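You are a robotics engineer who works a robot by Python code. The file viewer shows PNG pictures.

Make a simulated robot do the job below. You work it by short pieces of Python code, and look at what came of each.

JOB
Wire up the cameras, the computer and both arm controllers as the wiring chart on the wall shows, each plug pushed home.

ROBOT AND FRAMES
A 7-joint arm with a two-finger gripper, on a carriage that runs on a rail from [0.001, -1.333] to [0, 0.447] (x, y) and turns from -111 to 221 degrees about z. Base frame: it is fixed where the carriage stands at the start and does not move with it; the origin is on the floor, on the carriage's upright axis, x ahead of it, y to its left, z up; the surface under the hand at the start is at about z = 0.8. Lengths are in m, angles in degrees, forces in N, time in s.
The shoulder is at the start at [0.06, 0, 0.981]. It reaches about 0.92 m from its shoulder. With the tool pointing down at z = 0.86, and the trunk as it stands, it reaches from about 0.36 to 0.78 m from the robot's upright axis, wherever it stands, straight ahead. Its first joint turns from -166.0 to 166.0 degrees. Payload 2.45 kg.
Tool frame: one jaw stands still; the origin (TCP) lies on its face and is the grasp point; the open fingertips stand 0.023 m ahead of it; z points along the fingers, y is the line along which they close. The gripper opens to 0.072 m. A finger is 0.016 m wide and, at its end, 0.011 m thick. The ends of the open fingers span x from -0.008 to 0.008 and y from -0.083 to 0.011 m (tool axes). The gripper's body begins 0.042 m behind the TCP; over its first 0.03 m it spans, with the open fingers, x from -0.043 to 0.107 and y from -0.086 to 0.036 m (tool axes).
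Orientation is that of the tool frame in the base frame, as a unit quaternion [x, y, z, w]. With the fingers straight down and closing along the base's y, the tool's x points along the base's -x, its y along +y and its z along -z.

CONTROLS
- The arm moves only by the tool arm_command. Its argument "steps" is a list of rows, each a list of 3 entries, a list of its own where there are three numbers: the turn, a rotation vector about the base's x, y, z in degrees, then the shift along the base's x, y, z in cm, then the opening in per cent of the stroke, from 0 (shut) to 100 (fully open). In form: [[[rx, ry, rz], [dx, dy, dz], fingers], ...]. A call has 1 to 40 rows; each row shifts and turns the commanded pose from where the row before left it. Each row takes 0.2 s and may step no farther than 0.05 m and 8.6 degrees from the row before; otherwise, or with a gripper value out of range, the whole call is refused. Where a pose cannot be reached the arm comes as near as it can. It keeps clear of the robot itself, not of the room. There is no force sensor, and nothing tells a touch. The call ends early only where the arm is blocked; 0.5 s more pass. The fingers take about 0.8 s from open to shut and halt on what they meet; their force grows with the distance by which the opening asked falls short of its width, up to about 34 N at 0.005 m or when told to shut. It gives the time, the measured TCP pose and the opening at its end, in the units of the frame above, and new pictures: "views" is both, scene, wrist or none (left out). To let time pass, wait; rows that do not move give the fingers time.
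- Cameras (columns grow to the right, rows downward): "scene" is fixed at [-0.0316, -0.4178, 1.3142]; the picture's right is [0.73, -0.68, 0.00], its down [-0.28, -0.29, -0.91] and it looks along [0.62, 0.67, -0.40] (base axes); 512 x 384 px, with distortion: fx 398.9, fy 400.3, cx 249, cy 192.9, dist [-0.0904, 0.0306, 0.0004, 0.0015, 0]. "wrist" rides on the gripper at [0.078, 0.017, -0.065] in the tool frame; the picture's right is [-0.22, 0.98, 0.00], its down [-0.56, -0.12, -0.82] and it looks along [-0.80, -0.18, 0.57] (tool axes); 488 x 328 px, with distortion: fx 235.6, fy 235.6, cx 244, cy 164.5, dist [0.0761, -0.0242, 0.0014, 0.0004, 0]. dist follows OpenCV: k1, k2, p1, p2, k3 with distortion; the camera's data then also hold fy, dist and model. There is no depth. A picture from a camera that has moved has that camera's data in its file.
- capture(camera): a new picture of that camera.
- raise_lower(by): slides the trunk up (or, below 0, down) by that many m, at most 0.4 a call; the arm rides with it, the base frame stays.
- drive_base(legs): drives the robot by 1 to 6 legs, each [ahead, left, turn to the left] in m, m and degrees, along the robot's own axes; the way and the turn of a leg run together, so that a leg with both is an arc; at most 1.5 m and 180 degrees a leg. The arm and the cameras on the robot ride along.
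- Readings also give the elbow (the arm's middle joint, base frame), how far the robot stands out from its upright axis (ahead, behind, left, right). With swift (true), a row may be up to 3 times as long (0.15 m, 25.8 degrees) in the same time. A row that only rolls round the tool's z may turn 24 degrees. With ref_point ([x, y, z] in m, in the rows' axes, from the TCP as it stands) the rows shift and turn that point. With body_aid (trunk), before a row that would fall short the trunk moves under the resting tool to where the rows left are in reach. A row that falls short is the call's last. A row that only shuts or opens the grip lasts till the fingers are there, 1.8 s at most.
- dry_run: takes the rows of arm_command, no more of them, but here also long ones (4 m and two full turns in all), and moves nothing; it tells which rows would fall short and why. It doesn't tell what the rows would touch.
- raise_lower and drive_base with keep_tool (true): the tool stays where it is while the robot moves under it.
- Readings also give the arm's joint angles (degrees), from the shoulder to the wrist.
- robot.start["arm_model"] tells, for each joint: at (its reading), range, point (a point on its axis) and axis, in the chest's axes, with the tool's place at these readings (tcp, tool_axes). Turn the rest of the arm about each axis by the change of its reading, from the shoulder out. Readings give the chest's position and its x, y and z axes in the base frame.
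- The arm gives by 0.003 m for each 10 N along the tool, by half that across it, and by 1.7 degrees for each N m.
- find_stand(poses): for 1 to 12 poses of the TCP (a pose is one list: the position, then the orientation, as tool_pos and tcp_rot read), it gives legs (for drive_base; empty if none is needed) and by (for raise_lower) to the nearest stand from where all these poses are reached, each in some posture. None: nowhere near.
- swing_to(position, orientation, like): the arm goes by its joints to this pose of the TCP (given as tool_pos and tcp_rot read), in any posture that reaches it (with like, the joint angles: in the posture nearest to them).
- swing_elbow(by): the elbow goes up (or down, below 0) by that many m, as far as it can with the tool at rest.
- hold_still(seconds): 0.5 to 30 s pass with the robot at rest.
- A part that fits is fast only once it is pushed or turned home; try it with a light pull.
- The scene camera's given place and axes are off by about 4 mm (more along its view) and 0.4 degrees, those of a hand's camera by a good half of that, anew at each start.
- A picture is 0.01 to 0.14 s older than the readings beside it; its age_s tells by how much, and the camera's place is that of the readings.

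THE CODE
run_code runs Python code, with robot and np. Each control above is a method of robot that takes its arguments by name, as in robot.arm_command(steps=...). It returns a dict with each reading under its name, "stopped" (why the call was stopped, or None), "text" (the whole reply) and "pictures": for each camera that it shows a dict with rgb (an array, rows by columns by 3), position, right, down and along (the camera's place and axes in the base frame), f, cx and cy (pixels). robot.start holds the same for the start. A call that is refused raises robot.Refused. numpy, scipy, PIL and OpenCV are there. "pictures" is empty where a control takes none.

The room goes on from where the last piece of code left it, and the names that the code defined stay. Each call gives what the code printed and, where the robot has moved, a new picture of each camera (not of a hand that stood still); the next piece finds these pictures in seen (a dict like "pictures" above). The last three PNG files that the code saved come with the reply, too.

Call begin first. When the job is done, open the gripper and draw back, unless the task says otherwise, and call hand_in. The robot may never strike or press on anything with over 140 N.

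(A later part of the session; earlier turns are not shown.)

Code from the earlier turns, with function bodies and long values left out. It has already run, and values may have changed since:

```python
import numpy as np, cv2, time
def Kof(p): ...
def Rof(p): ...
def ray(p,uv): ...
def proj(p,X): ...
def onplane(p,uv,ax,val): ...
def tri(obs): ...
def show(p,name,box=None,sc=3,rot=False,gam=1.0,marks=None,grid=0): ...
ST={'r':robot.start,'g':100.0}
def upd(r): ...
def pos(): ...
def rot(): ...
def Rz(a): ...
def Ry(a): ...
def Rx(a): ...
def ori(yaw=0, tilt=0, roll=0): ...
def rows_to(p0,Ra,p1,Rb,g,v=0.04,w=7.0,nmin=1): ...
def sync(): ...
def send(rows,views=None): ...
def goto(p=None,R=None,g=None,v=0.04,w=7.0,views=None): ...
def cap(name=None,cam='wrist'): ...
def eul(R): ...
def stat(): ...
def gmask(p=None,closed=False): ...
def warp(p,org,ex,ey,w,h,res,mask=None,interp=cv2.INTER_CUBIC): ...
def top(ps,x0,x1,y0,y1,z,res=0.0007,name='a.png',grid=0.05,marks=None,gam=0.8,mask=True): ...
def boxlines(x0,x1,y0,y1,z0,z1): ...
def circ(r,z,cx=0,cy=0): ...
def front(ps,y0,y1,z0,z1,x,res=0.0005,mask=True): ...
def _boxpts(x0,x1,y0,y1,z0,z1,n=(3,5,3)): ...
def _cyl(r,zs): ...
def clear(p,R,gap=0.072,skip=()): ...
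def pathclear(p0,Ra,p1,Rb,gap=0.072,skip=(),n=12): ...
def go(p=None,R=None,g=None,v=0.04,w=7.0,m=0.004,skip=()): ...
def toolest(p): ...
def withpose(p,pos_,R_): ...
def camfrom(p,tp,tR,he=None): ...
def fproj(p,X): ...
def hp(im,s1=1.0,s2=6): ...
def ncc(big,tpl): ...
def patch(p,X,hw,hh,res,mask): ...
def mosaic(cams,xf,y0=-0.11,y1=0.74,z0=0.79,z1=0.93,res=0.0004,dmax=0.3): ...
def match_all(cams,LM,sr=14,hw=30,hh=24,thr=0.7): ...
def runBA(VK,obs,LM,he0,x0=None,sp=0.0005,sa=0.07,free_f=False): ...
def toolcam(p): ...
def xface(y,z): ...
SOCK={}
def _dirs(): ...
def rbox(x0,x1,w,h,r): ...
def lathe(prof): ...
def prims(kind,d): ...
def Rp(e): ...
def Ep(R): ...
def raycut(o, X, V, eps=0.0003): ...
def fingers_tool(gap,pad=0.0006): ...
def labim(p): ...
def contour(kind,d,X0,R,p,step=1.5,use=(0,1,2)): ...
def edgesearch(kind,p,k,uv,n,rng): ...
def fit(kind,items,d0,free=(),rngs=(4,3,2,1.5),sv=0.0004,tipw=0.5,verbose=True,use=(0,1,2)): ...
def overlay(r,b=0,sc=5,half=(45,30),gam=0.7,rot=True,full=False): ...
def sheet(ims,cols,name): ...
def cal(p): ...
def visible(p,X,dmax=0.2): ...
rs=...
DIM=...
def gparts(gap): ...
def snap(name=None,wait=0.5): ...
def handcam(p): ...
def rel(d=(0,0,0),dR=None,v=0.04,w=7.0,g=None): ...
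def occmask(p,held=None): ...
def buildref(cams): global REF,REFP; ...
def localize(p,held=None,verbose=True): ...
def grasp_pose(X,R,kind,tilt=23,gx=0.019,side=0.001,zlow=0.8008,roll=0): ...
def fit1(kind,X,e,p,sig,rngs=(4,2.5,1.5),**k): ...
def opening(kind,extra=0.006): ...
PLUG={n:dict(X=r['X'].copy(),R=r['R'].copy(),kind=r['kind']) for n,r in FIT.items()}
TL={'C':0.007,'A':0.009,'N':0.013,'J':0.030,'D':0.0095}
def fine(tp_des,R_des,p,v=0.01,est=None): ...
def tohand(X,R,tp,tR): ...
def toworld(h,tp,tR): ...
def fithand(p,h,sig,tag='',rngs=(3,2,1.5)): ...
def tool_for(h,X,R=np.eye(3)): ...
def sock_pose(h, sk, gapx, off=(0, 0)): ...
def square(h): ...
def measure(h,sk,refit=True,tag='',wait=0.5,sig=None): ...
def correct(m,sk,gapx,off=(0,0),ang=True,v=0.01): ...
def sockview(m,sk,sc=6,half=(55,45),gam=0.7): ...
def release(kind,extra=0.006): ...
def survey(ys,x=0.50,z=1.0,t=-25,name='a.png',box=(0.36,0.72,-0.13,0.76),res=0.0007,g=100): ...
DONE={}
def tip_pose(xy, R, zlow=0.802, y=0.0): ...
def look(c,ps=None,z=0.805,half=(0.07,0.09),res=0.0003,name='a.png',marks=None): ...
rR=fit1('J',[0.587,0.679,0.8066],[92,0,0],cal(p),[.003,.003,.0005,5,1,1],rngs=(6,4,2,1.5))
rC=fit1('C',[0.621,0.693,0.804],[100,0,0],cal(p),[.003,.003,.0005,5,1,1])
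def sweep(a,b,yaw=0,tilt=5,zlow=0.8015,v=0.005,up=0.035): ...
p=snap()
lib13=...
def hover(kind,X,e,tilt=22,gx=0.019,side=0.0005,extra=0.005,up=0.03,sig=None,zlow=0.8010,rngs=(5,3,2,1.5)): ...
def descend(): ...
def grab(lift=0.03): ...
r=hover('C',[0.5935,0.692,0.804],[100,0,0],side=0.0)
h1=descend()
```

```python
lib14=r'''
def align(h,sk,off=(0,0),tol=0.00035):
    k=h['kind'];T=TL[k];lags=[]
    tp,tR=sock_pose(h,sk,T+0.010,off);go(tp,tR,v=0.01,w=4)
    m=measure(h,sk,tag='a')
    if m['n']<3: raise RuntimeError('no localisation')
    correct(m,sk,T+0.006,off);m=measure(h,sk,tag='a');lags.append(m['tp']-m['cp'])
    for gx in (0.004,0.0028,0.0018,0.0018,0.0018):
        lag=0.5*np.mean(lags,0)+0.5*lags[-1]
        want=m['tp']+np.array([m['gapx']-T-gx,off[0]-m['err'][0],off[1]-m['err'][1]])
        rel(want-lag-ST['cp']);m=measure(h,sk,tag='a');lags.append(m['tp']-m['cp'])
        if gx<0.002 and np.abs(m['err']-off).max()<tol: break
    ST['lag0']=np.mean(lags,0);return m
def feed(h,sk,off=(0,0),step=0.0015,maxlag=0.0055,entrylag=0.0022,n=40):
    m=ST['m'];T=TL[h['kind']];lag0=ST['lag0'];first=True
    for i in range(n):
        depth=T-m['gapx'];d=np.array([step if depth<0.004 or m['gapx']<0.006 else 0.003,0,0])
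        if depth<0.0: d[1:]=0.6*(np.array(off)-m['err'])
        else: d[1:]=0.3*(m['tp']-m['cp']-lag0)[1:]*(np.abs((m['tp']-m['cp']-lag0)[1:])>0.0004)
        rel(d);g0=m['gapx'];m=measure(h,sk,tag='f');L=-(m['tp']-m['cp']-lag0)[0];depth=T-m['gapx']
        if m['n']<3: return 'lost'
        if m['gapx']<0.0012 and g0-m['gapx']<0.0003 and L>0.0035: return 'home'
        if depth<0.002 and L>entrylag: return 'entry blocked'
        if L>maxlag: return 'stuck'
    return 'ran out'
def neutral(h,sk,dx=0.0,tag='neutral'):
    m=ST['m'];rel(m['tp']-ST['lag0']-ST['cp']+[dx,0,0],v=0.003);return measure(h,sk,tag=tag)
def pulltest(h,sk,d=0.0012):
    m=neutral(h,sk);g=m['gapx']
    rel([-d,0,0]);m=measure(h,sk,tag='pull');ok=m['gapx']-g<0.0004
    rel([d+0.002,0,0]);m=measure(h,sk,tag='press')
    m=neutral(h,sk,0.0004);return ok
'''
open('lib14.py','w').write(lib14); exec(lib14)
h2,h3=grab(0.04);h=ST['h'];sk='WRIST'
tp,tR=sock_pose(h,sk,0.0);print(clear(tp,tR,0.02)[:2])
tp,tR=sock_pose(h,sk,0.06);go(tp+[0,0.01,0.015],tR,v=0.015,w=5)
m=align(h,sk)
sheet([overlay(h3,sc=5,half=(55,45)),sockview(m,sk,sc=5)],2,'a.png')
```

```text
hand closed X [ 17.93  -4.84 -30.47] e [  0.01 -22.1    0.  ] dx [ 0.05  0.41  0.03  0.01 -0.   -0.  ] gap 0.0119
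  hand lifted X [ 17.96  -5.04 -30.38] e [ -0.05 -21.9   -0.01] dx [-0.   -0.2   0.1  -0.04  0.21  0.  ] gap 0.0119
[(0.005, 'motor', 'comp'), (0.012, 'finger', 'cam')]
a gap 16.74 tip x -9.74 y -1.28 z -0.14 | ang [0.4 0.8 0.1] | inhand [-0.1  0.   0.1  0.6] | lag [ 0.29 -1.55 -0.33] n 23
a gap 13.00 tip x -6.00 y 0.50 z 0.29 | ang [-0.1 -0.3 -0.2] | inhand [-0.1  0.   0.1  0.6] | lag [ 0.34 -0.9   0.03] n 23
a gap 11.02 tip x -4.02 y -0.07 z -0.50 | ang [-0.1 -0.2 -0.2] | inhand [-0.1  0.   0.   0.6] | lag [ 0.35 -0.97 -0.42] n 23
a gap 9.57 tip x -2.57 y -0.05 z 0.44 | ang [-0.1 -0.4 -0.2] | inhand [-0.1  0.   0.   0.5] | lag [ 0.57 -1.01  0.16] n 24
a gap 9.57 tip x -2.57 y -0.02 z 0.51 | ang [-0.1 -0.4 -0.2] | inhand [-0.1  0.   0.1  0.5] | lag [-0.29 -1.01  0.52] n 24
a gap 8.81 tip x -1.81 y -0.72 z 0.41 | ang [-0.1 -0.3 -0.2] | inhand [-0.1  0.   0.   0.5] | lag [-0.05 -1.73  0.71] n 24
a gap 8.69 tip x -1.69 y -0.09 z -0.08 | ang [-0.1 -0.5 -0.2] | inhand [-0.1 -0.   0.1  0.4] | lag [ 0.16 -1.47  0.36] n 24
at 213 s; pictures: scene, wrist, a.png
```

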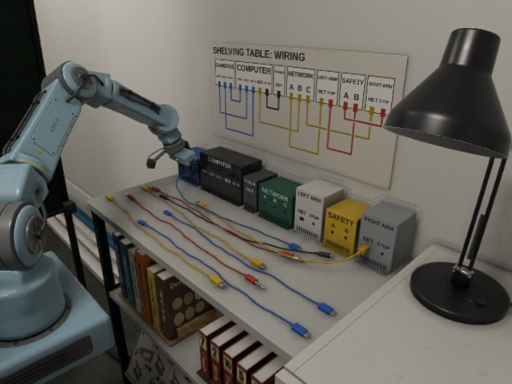

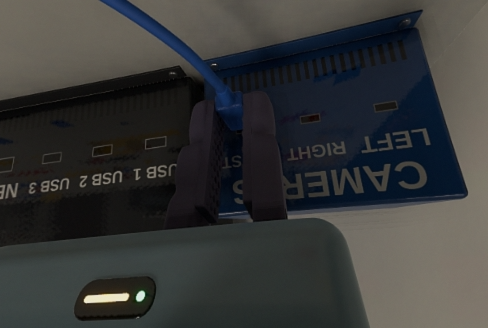

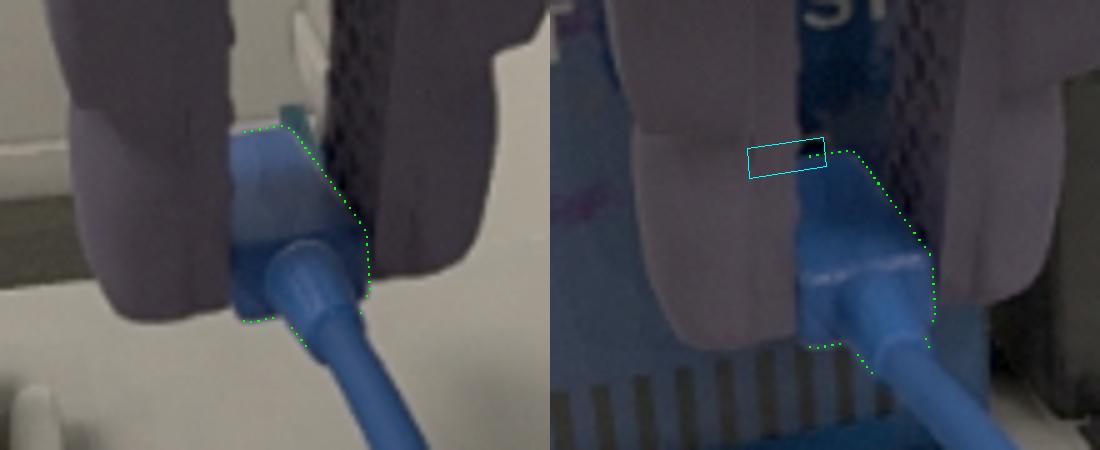

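```python
print(ST['lag0']*1e3)
res_=feed(h,sk);print(res_)
```

```text
[ 0.1802 -1.1826  0.2282]
f gap 7.35 tip x -0.35 y 0.43 z 0.22 | ang [-0.2 -0.4 -0.2] | inhand [-0.1 -0.   0.   0.5] | lag [ 0.06 -0.97  0.65] n 22
f gap 6.65 tip x 0.35 y 0.57 z 0.19 | ang [-0.2 -0.5 -0.2] | inhand [-0.1 -0.  -0.   0.5] | lag [-0.68 -0.58  0.87] n 22
f gap 5.89 tip x 1.11 y 0.75 z 0.17 | ang [-0.2 -0.7 -0.2] | inhand [-0.1 -0.  -0.   0.5] | lag [-1.34 -0.52  0.79] n 22
f gap 4.64 tip x 2.36 y 0.54 z 0.25 | ang [-0.3 -1.2 -0.2] | inhand [0.  0.  0.1 0. ] | lag [-1.7  -0.94  0.64] n 23
f gap 4.06 tip x 2.94 y 0.42 z 0.24 | ang [-0.4 -0.9 -0.3] | inhand [-0.1 -0.   0.1  0.5] | lag [-2.43 -0.93  0.62] n 24
f gap 1.50 tip x 5.50 y 0.08 z 0.14 | ang [-0.4 -0.9 -0.3] | inhand [-0.1  0.  -0.   0.5] | lag [-1.4  -1.3   0.53] n 24
f gap 1.16 tip x 5.84 y 0.08 z 0.13 | ang [-0.4 -0.9 -0.3] | inhand [-0.1 -0.   0.   0.5] | lag [-2.54 -1.23  0.54] n 24
f gap 0.24 tip x 6.75 y 0.05 z 0.09 | ang [-0.3 -0.9 -0.3] | inhand [-0.1 -0.  -0.   0.5] | lag [-3.14 -1.34  0.5 ] n 26
f gap 0.20 tip x 6.80 y 0.06 z 0.07 | ang [-0.4 -1.2 -0.3] | inhand [-0.1 -0.  -0.   0.4] | lag [-4.53 -1.29  0.6 ] n 26
home
at 221 s; pictures: scene, wrist
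```

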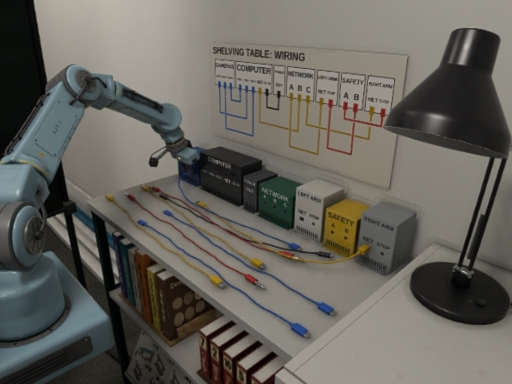

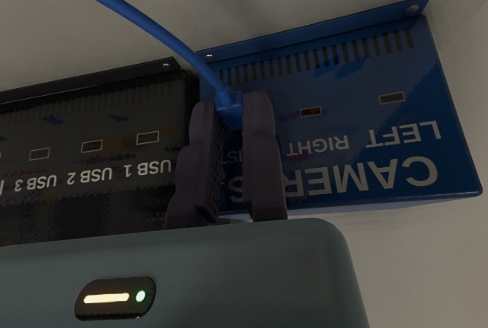

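```python
print(pulltest(h,sk))
release('C');DONE[sk]='B1C'
go([0.55,0.6,0.98],ori(0,-10),g=100)
survey([0.6,0.45,0.3,0.12,0.0],x=0.48);
```

```text
neutral gap 0.21 tip x 6.79 y 0.08 z 0.12 | ang [-0.2 -0.6 -0.2] | inhand [-0.1 -0.  -0.   0.5] | lag [-0.02 -1.33 -0.01] n 26
pull gap 0.22 tip x 6.78 y 0.07 z 0.12 | ang [-0.2 -0.2 -0.2] | inhand [-0.1 -0.  -0.   0.5] | lag [ 1.06 -1.3  -0.19] n 26
press gap 0.23 tip x 6.77 y 0.07 z 0.09 | ang [-0.3 -0.7 -0.2] | inhand [-0.1 -0.  -0.   0.5] | lag [-1.97 -1.25  0.05] n 26
neutral gap 0.24 tip x 6.76 y 0.07 z 0.12 | ang [-0.3 -0.5 -0.3] | inhand [-0.1 -0.  -0.   0.5] | lag [-0.32 -1.19  0.11] n 26
True
at 236 s; pictures: scene, wrist, a.png
```

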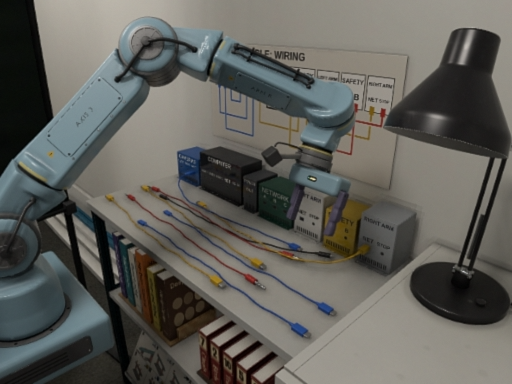

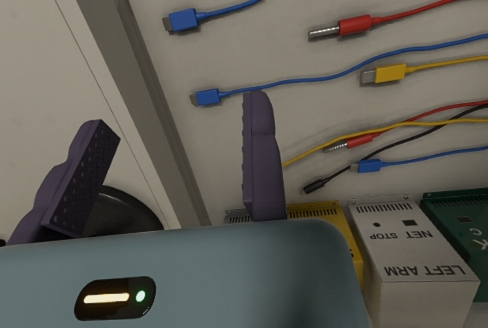

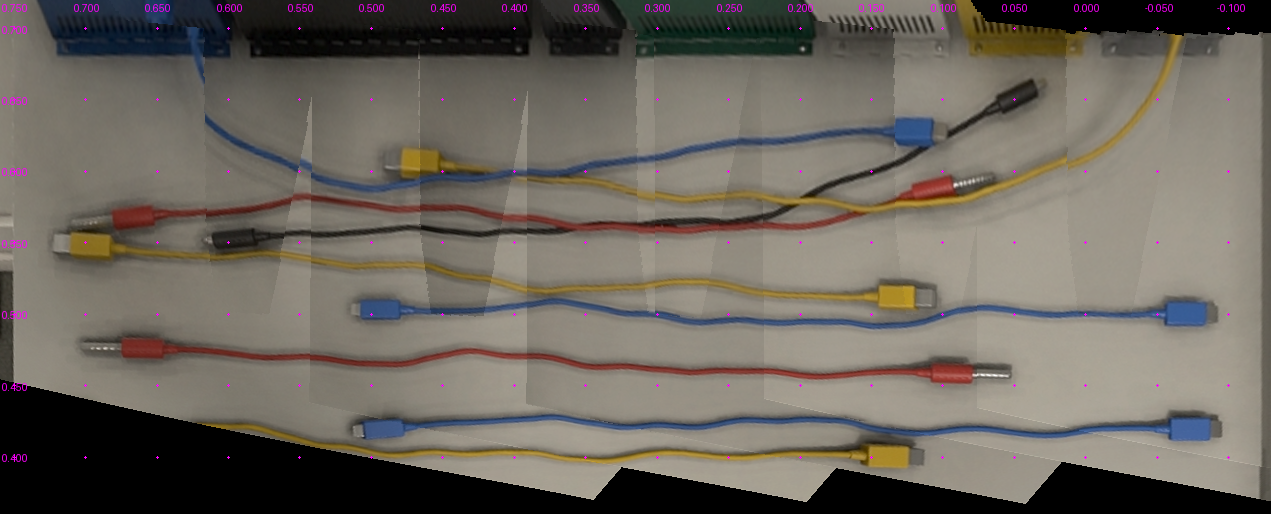

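```python
lib15=r'''
def pinch_pose(xy,yaw,tilt=5,gap=0.014,zlow=0.8008):
    R=ori(yaw,tilt);c=R@np.array([0.0,-gap/2+0.001,0.023]);low=0.008*np.sin(np.radians(abs(tilt)))
    return np.array([xy[0],xy[1],zlow+low])-c,R
def pinch_hover(xy,yaw,tilt=5,gap=0.014,up=0.03,zlow=0.8008):
    pp,R=pinch_pose(xy,yaw,tilt,gap,zlow);zs=max(ST['cp'][2],0.93)
    if ST['cp'][2]<zs-0.005: go([ST['cp'][0],ST['cp'][1],zs])
    go([min(pp[0],0.59),pp[1],zs],R,g=gap/0.00072);go(pp+[0,0,up],R,v=0.025);p=snap();ST['pn']=(pp,R,p);return p
def pinch_down(d=(0,0,0)):
    pp,R,p=ST['pn'];fine(pp+d,R,p,v=0.007);goto(g=0);p=snap();print('  pinch gap',p['gap']);return p
'''
open('lib15.py','w').write(lib15); exec(lib15)
p=pinch_hover((0.6285,0.165),-90)
look((0.62,0.14),half=(0.05,0.07),marks=[np.array([0.6285,0.165])],z=0.803);
```

```text
at 241 s; pictures: scene, wrist, a.png
```

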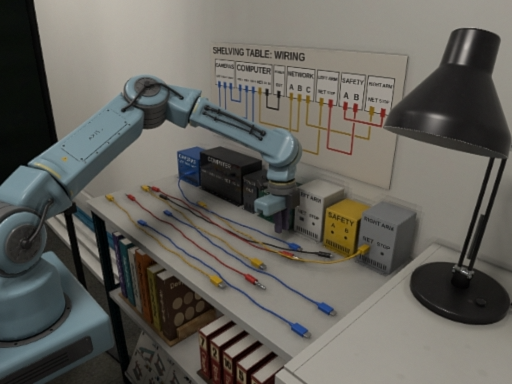

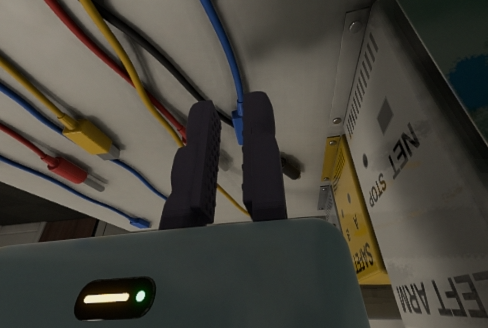

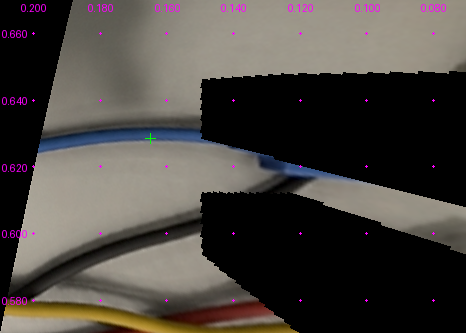

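```python
p=pinch_down((0.0005,0,0))
rel([0,0,0.002]);rel([-0.003,0.04,0],v=0.005);rel([0,0,-0.0015]);goto(g=20);rel([0.003,0,0]);rel([0,0,0.04],v=0.012)
r=hover('A',[0.629,0.145,0.8045],[-90,0,0],sig=[.004,.004,.0005,6,1,1],rngs=(9,6,4,2.5,1.5))
overlay(r,sc=4,half=(80,60)).save('a.png')
```

```text
pinch gap 0.0024
A n 120 rms 0.47 
  plug [0.6321 0.144  0.8043] [-89.6  -0.3  -0.2] dx [ 1.   3.1 -0.2  0.4 -0.3 -0.2] clear (0.0216, 'flange', 'pow')
at 253 s; pictures: scene, wrist, a.png
```

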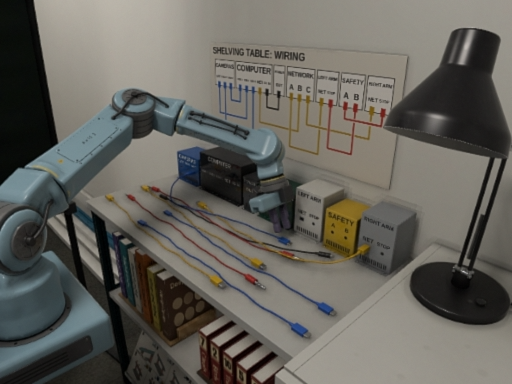

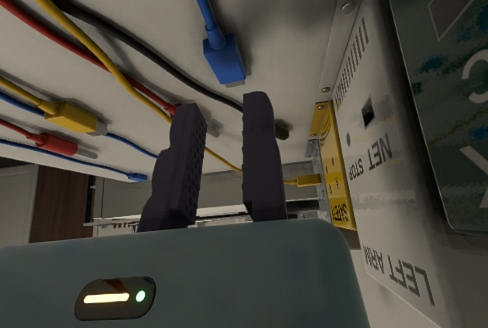

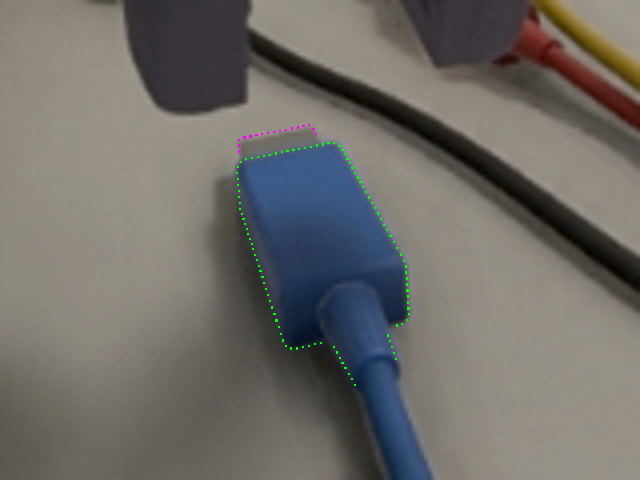

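```python
lib16=r'''
def carry(h,wps,v=0.02,w=6):
    # waypoints of the plug: x, y, z, heading
    for x,y,z,a in wps:
        tp,tR=tool_for(h,np.array([x,y,z]),Rz(a));go(tp,tR,v=v,w=w)
def scene(name='s.png',box=(70,140,420,350),sc=3):
    p=cap(None,'scene');return show(p,name,box=box,sc=sc,gam=0.8)
'''
open('lib16.py','w').write(lib16); exec(lib16)
h1=descend();h2,h3=grab(0.04);h=ST['h'];sk='USB1'
carry(h,[(0.62,0.17,0.89,-80),(0.62,0.25,0.92,-35),(0.63,0.40,0.93,0),(0.64,0.565,0.93,0)])
scene('s.png');stat()
overlay(h3,sc=4,half=(55,45)).save('a.png')
```

```text
down err [ 1.  -0.4 -0.5]
  hand open X [ 17.65  -8.54 -29.06] e [ -0.01 -22.25  -0.12] dx [ 0.03  0.32  0.47 -0.02  0.09 -0.03] gap 0.0211
  hand closed X [ 17.68  -6.36 -29.01] e [  0.03 -21.91   0.01] dx [ 0.01  0.34  0.06  0.03  0.35 -0.  ] gap 0.0148
  hand lifted X [ 17.77  -6.18 -28.96] e [  0.   -22.21   0.01] dx [ 0.06  0.18  0.07  0.   -0.3   0.01] gap 0.0148
t 266.9 cmd [0.6126 0.5712 0.9501] y/t/r [-0.  22.2  0. ] dev [ 1.3 -1.7  1.6] [-0.  -0.1  0.2] gap 0.0148 q [-58.6, 46.1, -49.4, 89.9, 26.4, 46.3, -12.9] chest [0.298 0.98 ]
at 267 s; pictures: scene, wrist, s.png, a.png
```

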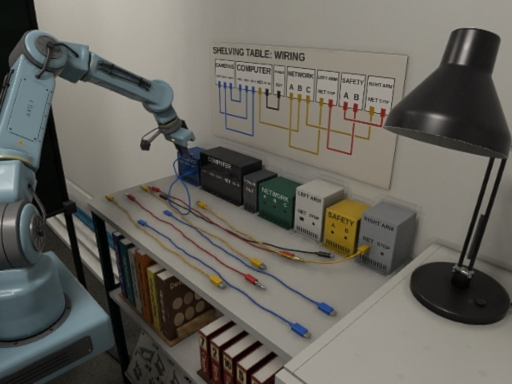

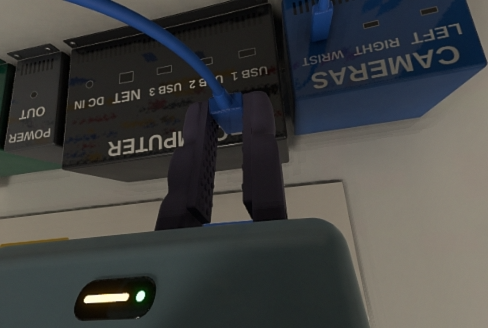

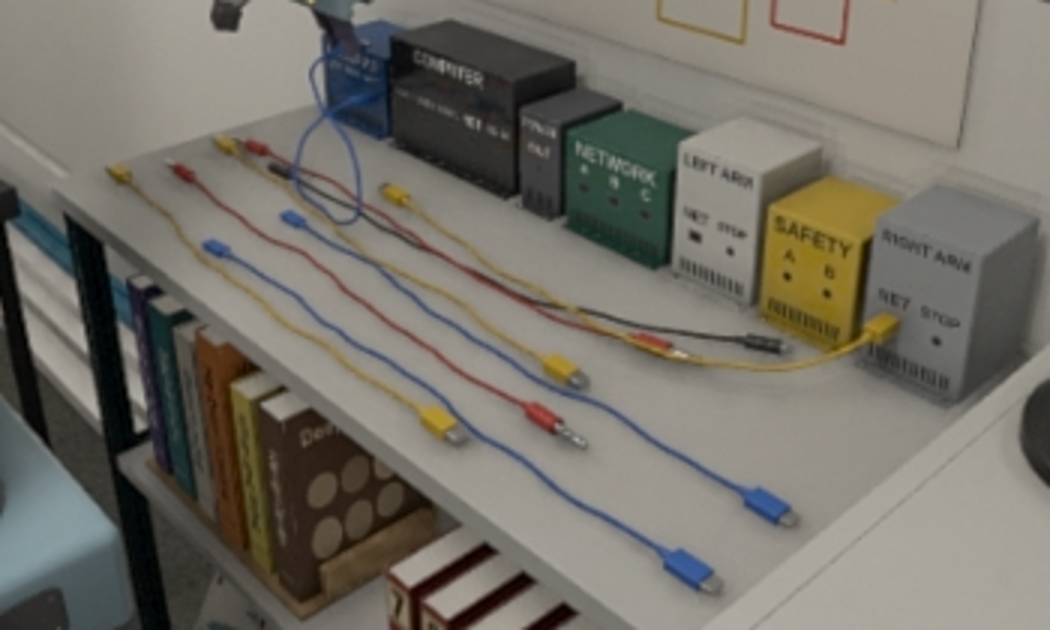

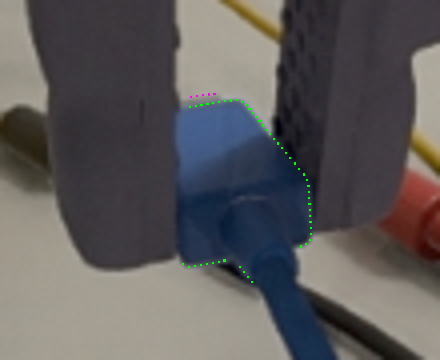

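```python
lib17=r'''
import io,contextlib
def quiet(f,*a,last=2,**k):
    b=io.StringIO()
    try:
        with contextlib.redirect_stdout(b): r=f(*a,**k)
    except Exception:
        print(b.getvalue());raise
    L=b.getvalue().strip().split('\n');print('\n'.join(L[-last:]));ST['out']=L;return r
def brief(L):
    import re
    o=[]
    for l in L:
        m=re.match(r'(\w*) gap (\S+) tip x \S+ y (\S+) z (\S+).*inhand \[(.*?)\].*lag \[\s*(\S+)',l)
        if m: o.append('%s g%s(%s,%s)L%.1f'%(m[1][:2],m[2],m[3],m[4],ST['lag0'][0]*1e3-float(m[6])))
    print(' '.join(o))
def insert(h,sk,off=(0,0),**k):
    m=quiet(align,h,sk,off,last=1);ST['ia']=sockview(m,sk,sc=4)
    r=quiet(feed,h,sk,off,last=1,**k);brief(ST['out']);print('=>',r)
    if r=='home':
        ok=quiet(pulltest,h,sk,last=1);brief(ST['out']);print('pull ok',ok);return ok
    return False
'''
open('lib17.py','w').write(lib17); exec(lib17)
carry(h,[(0.645,0.58,0.90,0),(0.655,0.566,0.85,0)],v=0.015)
ok=insert(h,sk)
ST['ia'].save('a.png')
```

```text
a gap 10.40 tip x -1.40 y 0.21 z 0.55 | ang [ 0.2 -0.2 -0.1] | inhand [-0.1 -0.1  0.1  0.6] | lag [ 2.43 -1.83  0.96] n 23
f gap 0.95 tip x 8.05 y 0.52 z 0.15 | ang [-0.1 -1.  -0.1] | inhand [-0.1 -0.1  0.   0.6] | lag [-2.79 -1.43  0.63] n 22
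f g9.28(0.37,0.26)L0.3 f g8.49(0.44,0.26)L0.9 f g7.58(0.48,0.36)L1.5 f g6.65(0.53,0.30)L2.0 f g5.82(0.52,0.24)L2.6 f g5.00(0.54,0.22)L3.2 f g2.92(0.51,0.23)L2.6 f g1.84(0.52,0.22)L3.1 f g0.98(0.54,0.18)L3.6 f g0.95(0.52,0.15)L5.0
=> home
neutral gap 0.96 tip x 8.04 y 0.53 z 0.21 | ang [ 0.1 -0.6 -0.1] | inhand [-0.1 -0.1  0.   0.5] | lag [ 1.79 -1.82  0.12] n 22
ne g0.93(0.51,0.18)L0.2 pu g0.96(0.53,0.21)L-0.9 pr g0.96(0.52,0.17)L2.1 ne g0.96(0.53,0.21)L0.5
pull ok True
at 291 s; pictures: scene, wrist, a.png
```

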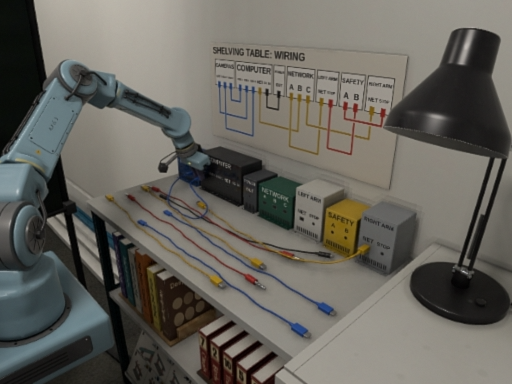

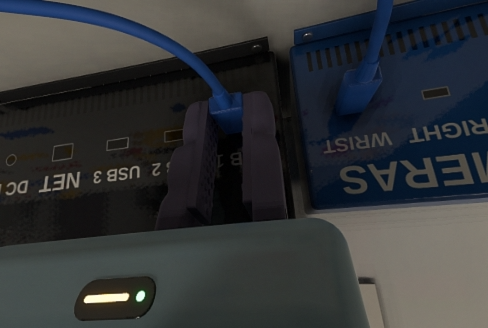

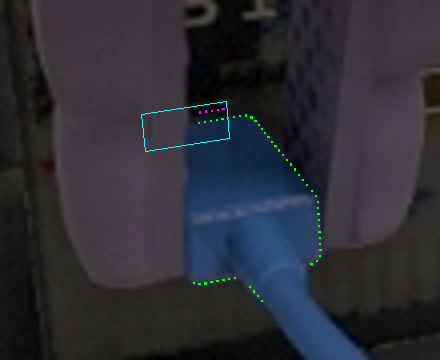

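```python
rel([0.0065,0,0],v=0.002);m=measure(h,sk,tag='firm');m=neutral(h,sk,0.0004)
release('A');DONE[sk]='B1A'
lib18=r'''
KIND={'LEFT':'C','RIGHT':'C','WRIST':'C','USB1':'A','USB2':'A','USB3':'A','CNET':'N','DC':'D','OUT':'D','A':'N','B':'N','C':'N','LNET':'N','LSTOP':'J','SA':'J','SB':'J','RNET':'N','RSTOP':'J'}
def seat(sk,ps):
    qs=[]
    for p in ps:
        tp,tR,n=localize(p,verbose=False);qs.append(camfrom(p,tp,tR))
    k=KIND[sk];r=fit(k,[dict(X=SOCK[sk]-[0.0003,0,0],e=[0,0,0],views=qs,sig=[.002,.0002,.0002,.7,.7,1])],DIM[k],rngs=(3,2,1.5),sv=0.0001,verbose=False,use=(0,2))[1][0]
    print(sk,'gap,y,z',np.round((r['X']-SOCK[sk])*[-1e3,1e3,1e3],2),'ang',np.round(r['e'],1),'sd',round(r['sd'][0],2));return r
'''
open('lib18.py','w').write(lib18); exec(lib18)
go([0.62,0.53,0.90],ori(20,0),g=100)
go([0.63,0.555,0.885],ori(30,-5));p=snap()
rs=[seat(k,[p]) for k in ('USB1','WRIST')]
sheet([overlay(r,sc=5,half=(50,40)) for r in rs],2,'a.png')
```

```text
firm gap 0.93 tip x 8.06 y 0.50 z 0.15 | ang [-0.2 -1.4 -0.2] | inhand [-0.1 -0.1  0.   0.6] | lag [-4.37 -1.62  0.53] n 22
neutral gap 0.92 tip x 8.08 y 0.53 z 0.19 | ang [ 0.1 -0.6 -0.1] | inhand [-0.1 -0.1 -0.   0.5] | lag [ 1.53 -1.97 -0.23] n 22
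Traceback (most recent call last):
  File "code46", line 15, in <module>
    go([0.63,0.555,0.885],ori(30,-5));p=snap()
    ~~^^^^^^^^^^^^^^^^^^^^^^^^^^^^^^^
RuntimeError: too close (-0.0003, 'body', 'comp')
at 298 s; pictures: scene, wrist
```

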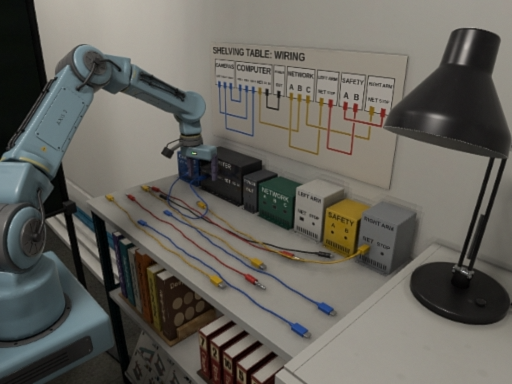

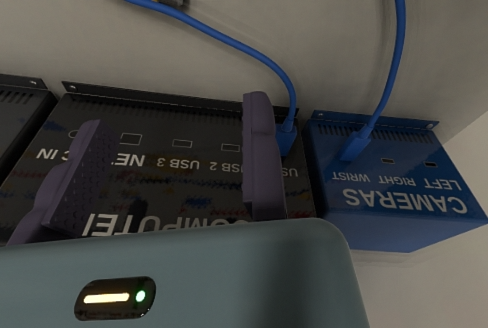

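```python
go([0.60,0.57,0.94],ori(-80,-10),g=30)
go([0.642,0.575,0.887],ori(-85,-10));p=snap();stat()
r1=seat('USB1',[p])
go([0.642,0.635,0.887],ori(-85,-10));p2=snap()
r2=seat('WRIST',[p2])
def raw(r,sc=6,half=(45,35)):
    p=r['views'][0];c=fproj(p,r['X']-r['R'][:,0]*0.01);return show(p,None,box=(c[0]-half[0],c[1]-half[1],c[0]+half[0],c[1]+half[1]),sc=sc,gam=0.55,rot=True)
sheet([overlay(r1,sc=6,half=(45,35)),raw(r1),overlay(r2,sc=6,half=(45,35)),raw(r2)],2,'a.png')
```

```text
t 303.0 cmd [0.642 0.575 0.887] y/t/r [-85. -10.   0.] dev [ 2.4 -1.7  1. ] [ 0.3 -0.1  0.6] gap 0.0215 q [-48.9, 64.1, -59.0, 70.9, 37.4, 90.1, 46.2] chest [0.299 0.981]
localize: only 0
USB1 gap,y,z [ 0.19 -0.59  0.29] ang [ 0.7 -0.2 -0.2] sd 0.1
WRIST gap,y,z [ 0.23  0.02 -0.03] ang [-0.2  0.2 -0. ] sd 0.16
at 304 s; pictures: scene, wrist, a.png
```

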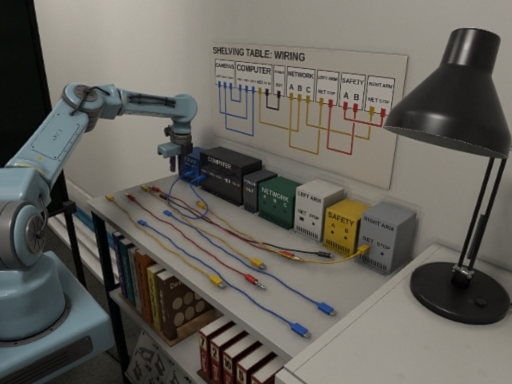

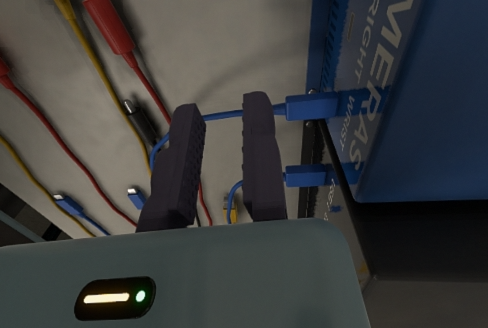

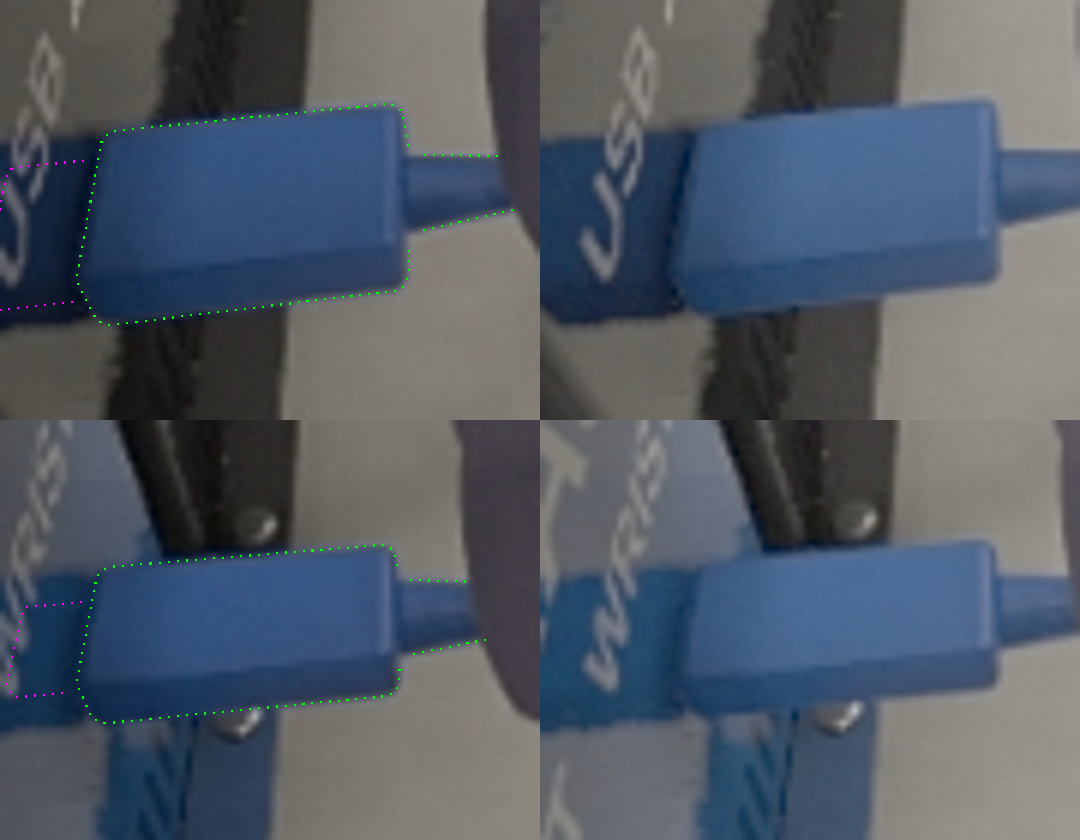

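```python
go([0.60,0.63,0.96],ori(-85,-10));go([0.5,0.6,1.0],ori(0,-25),g=100)
survey([0.6,0.45,0.3,0.12,0.0],x=0.46,res=0.0008);
```

```text
at 314 s; pictures: scene, wrist, a.png
```

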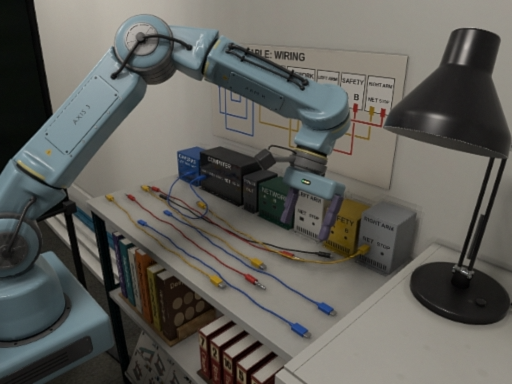

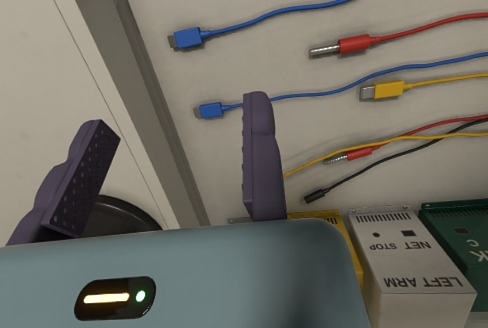

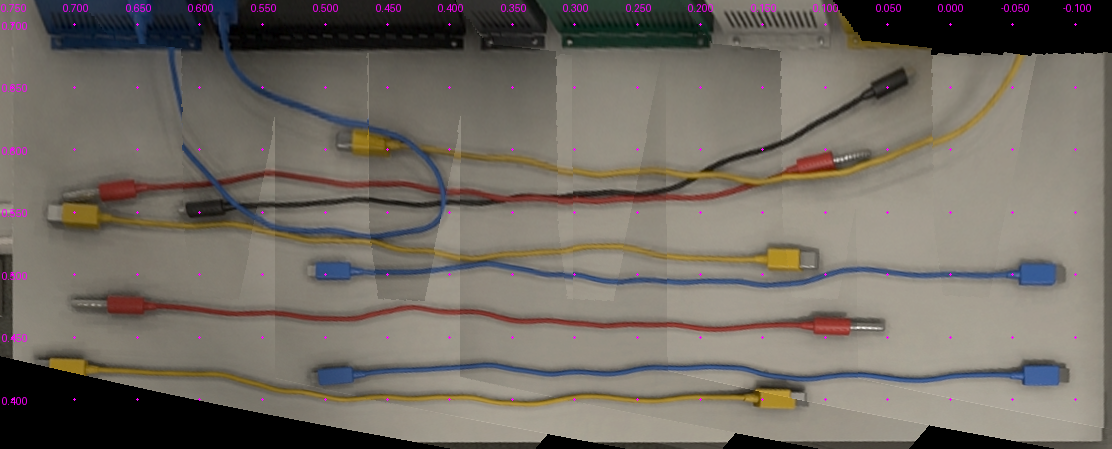

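```python
P_=PLUG['B2A']
r=hover('A',P_['X'],Ep(P_['R']));stat()
h1=descend();h2,h3=grab(0.04);h=ST['h']
sheet([overlay(q,sc=3,half=(55,45)) for q in (r,h1,h3)],3,'a.png')
```

```text
A n 117 rms 0.60 
  plug [ 0.5007 -0.0849  0.8042] [-91.   -0.1  -0.2] dx [ 2.   1.1  0.3 -0.4  0.2  0. ] clear (0.0353, 'cam', 'shelf')
t 319.6 cmd [ 0.5084 -0.0554  0.8553] y/t/r [-90.6  22.    0. ] dev [2.  0.  0.4] [-0.1  0.   0.5] gap 0.0211 q [-4.5, 60.9, -62.4, 98.9, 43.4, 46.7, 2.2] chest [0.3   0.981]
  down err [ 1.  -0.9  0. ]
  hand open X [ 17.44  -8.86 -28.8 ] e [  0.33 -21.91  -0.07] dx [-0.12 -0.04  0.95  0.16  0.16 -0.02] gap 0.0211
  hand closed X [ 17.44  -6.34 -28.74] e [  0.01 -21.51   0.  ] dx [-0.03  0.36  0.05  0.01  0.39 -0.  ] gap 0.0148
  hand lifted X [ 17.48  -6.23 -28.78] e [  0.01 -22.4    0.03] dx [ 0.06  0.12 -0.02  0.01 -0.89  0.03] gap 0.0148
at 326 s; pictures: scene, wrist, a.png
```

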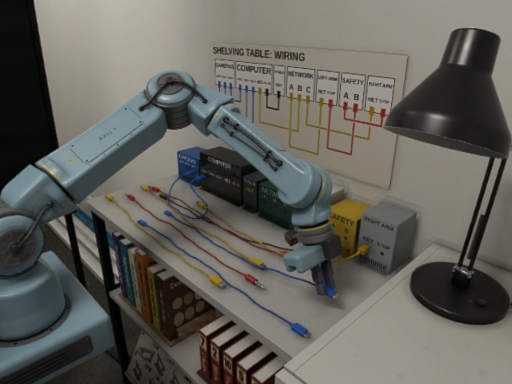

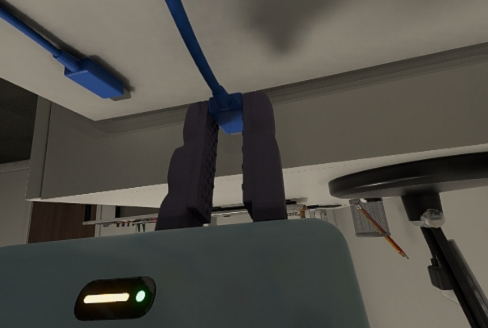

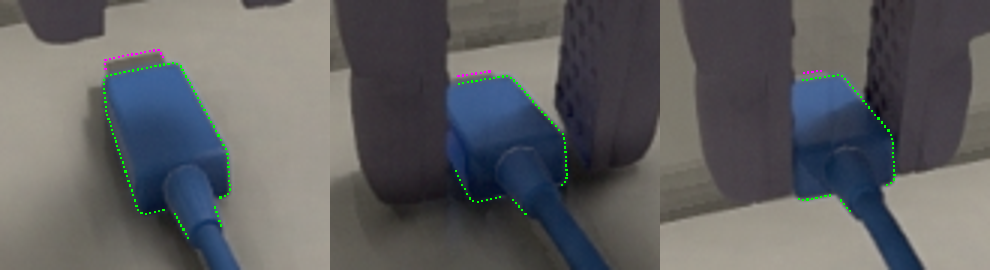

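```python
sk='USB3'
carry(h,[(0.51,-0.03,0.92,-90),(0.57,0.08,0.96,-50),(0.62,0.22,0.97,-10),(0.64,0.36,0.96,0)])
a=scene(None,sc=2)
carry(h,[(0.645,0.49,0.93,0)])
b=scene(None,sc=2);sheet([a,b],2,'a.png');stat()
```

```text
t 334.9 cmd [0.6179 0.4962 0.9499] y/t/r [-0.  22.4  0. ] dev [ 2.1 -1.1  0.7] [-0.4 -0.1  0. ] gap 0.0148 q [-51.4, 41.2, -45.8, 96.7, 27.7, 40.5, -19.9] chest [0.299 0.98 ]
at 335 s; pictures: scene, wrist, a.png
```

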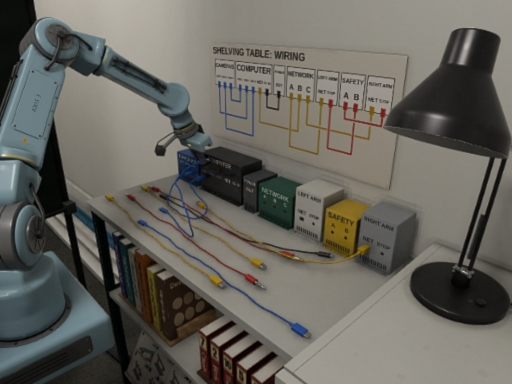

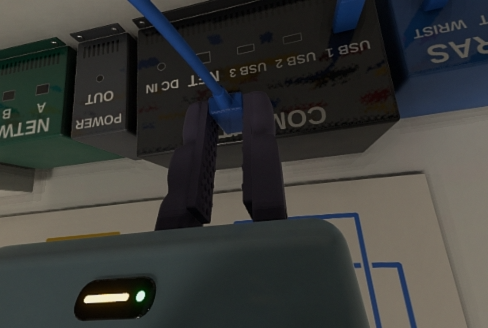

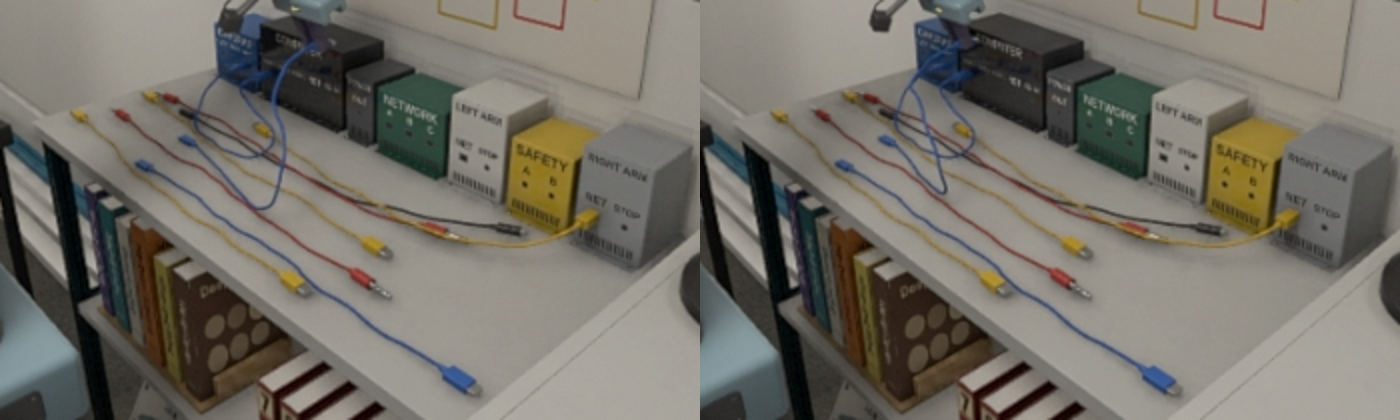

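```python
carry(h,[(0.66,0.489,0.89,0),(0.668,0.489,0.85,0)],v=0.012)
ok=insert(h,sk)
sheet([ST['ia'],scene(None,sc=2,box=(100,140,330,320))],2,'a.png')
```

```text
a gap 11.40 tip x -2.40 y -0.33 z 0.03 | ang [ 0.1 -0.   0.3] | inhand [-0.1 -0.1  0.   0.5] | lag [ 1.52 -1.5   0.89] n 9
f gap 0.81 tip x 8.19 y 0.17 z 0.15 | ang [-0.1 -0.9  0.2] | inhand [-0.1 -0.1 -0.1  0.3] | lag [-2.62 -1.14  1.21] n 11
f g9.52(-0.06,0.27)L0.1 f g8.19(-0.07,0.32)L0.3 f g7.49(-0.09,0.33)L1.0 f g6.52(0.13,0.32)L1.6 f g6.46(0.14,0.27)L3.0 f g5.22(0.10,0.21)L3.1 f g3.40(0.16,0.28)L2.8 f g1.51(0.13,0.19)L2.4 f g0.80(0.18,0.17)L3.2 f g0.81(0.17,0.15)L4.7
=> home
neutral gap 0.81 tip x 8.18 y 0.15 z 0.18 | ang [ 0.  -0.5  0.2] | inhand [-0.1 -0.1 -0.1  0.3] | lag [ 1.6  -1.49  0.7 ] n 11
ne g0.79(0.18,0.19)L0.2 pu g0.82(0.16,0.19)L-1.0 pr g0.84(0.15,0.15)L2.1 ne g0.81(0.15,0.18)L0.4
pull ok True
at 357 s; pictures: scene, wrist, a.png
```

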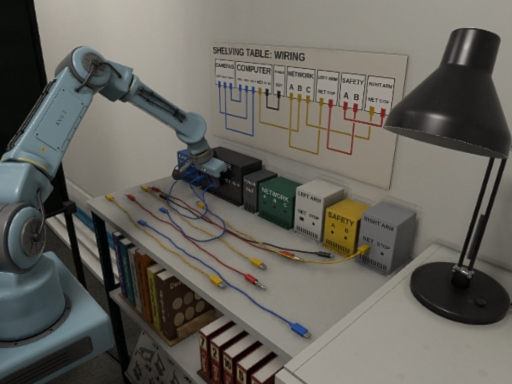

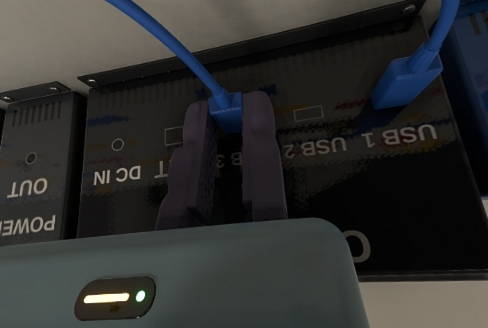

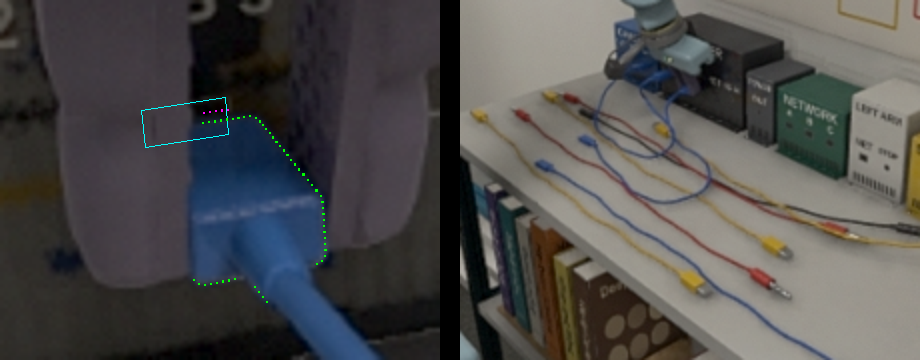

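```python
release('A');DONE[sk]='B2A'
go([0.52,0.44,0.93],ori(0,-25),g=60);go([0.50,0.44,0.89],ori(0,-25));p=snap()
r=fit1('C',PLUG['B2C']['X'],Ep(PLUG['B2C']['R']),cal(p),[.004,.004,.0005,6,1,1],rngs=(8,5,3,1.5));print(r['X'],r['e'])
look((0.51,0.49),half=(0.06,0.09),marks=[r['X']]);
```

```text
C n 25 rms 0.70 
[0.5059 0.5116 0.8033] [90.803  -0.7083  0.4355]
at 364 s; pictures: scene, wrist, a.png
```

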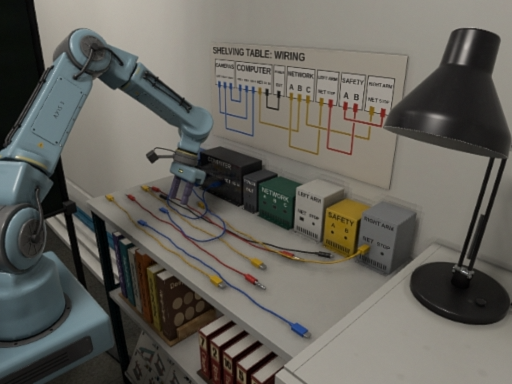

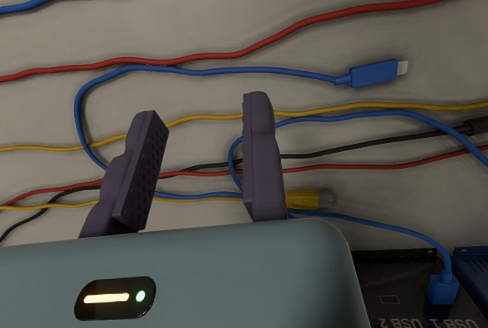

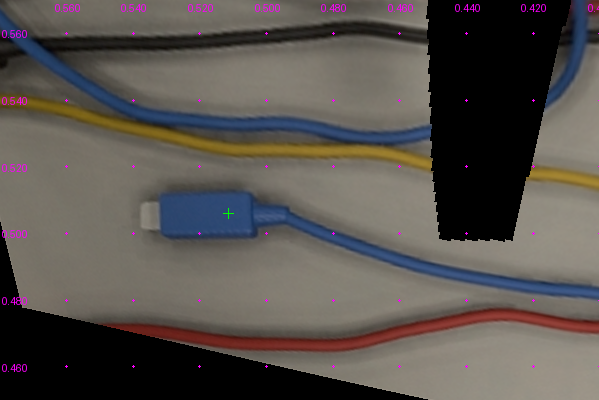

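```python
lib19=r'''
def nudge(kind,X,e,d,zlow=0.805,extra=0.006,side=0.0005,gx=0.015,tilt=3,close=False,up=0.03):
    gp,gR=grasp_pose(np.array(X),Rp(e),kind,tilt,gx,side,zlow)
    zs=max(ST['cp'][2],0.92)
    if ST['cp'][2]<zs-0.005: go([ST['cp'][0],ST['cp'][1],zs])
    go([min(gp[0],0.59),gp[1],zs],gR,g=opening(kind,extra));go(gp+[0,0,0.012],gR,v=0.02);p=snap()
    fine(gp,gR,p,v=0.005)
    if close: goto(g=0)
    rel(d,v=0.004)
    if close: goto(g=opening(kind,extra));rel(gR[:,1]*0.002)
    else: rel(-0.0015*np.array(d)/np.linalg.norm(d))
    rel([0,0,up],v=0.01)
'''
open('lib19.py','w').write(lib19); exec(lib19)
nudge('C',[0.5055,0.5315,0.804],[90,0,0],[-0.012,0,0])
r=hover('C',[0.498,0.5315,0.804],[90,0,0],sig=[.004,.004,.0005,8,1,1],rngs=(9,6,4,2.5,1.5))
overlay(r,sc=4,half=(80,55)).save('a.png')
```

```text
C n 47 rms 0.78 
  plug [0.4988 0.5393 0.8041] [85.6 -0.1  0. ] dx [ 7.8 -0.8  0.1 -4.4 -0.1  0. ] clear (0.0353, 'cam', 'shelf')
at 375 s; pictures: scene, wrist, a.png
```

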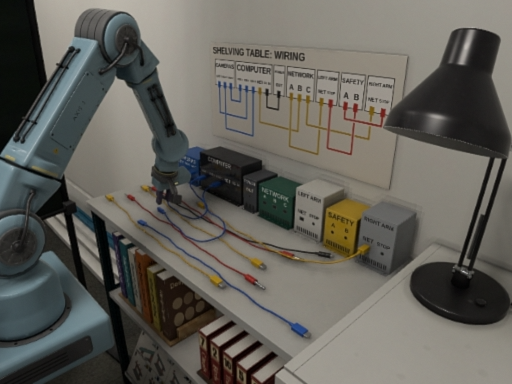

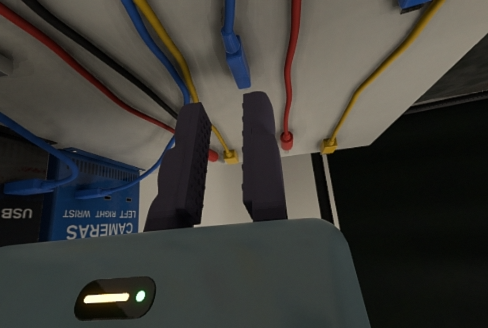

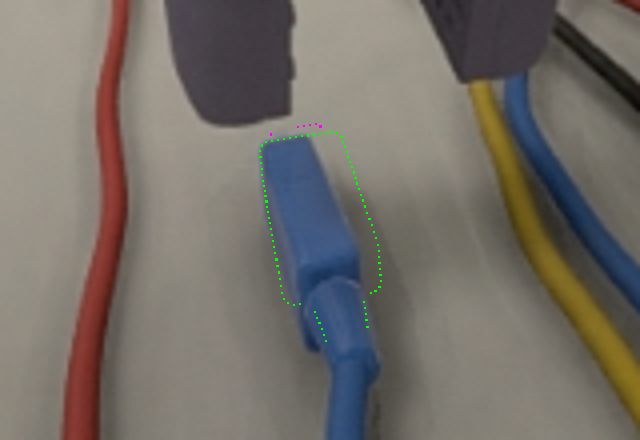

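```python
p=ST['p']
r=fit1('C',[0.4965,0.5315,0.8064],[90,0,-90],cal(p),[.004,.004,.0005,8,1,5],rngs=(9,6,4,2.5,1.5));print(r['X'],r['e'])
overlay(r,sc=4,half=(60,45)).save('a.png')
```

```text
C n 82 rms 0.49 
[0.4956 0.5349 0.8046] [ 90.2704   2.1017 -88.9797]
at 375 s; pictures: a.png
```

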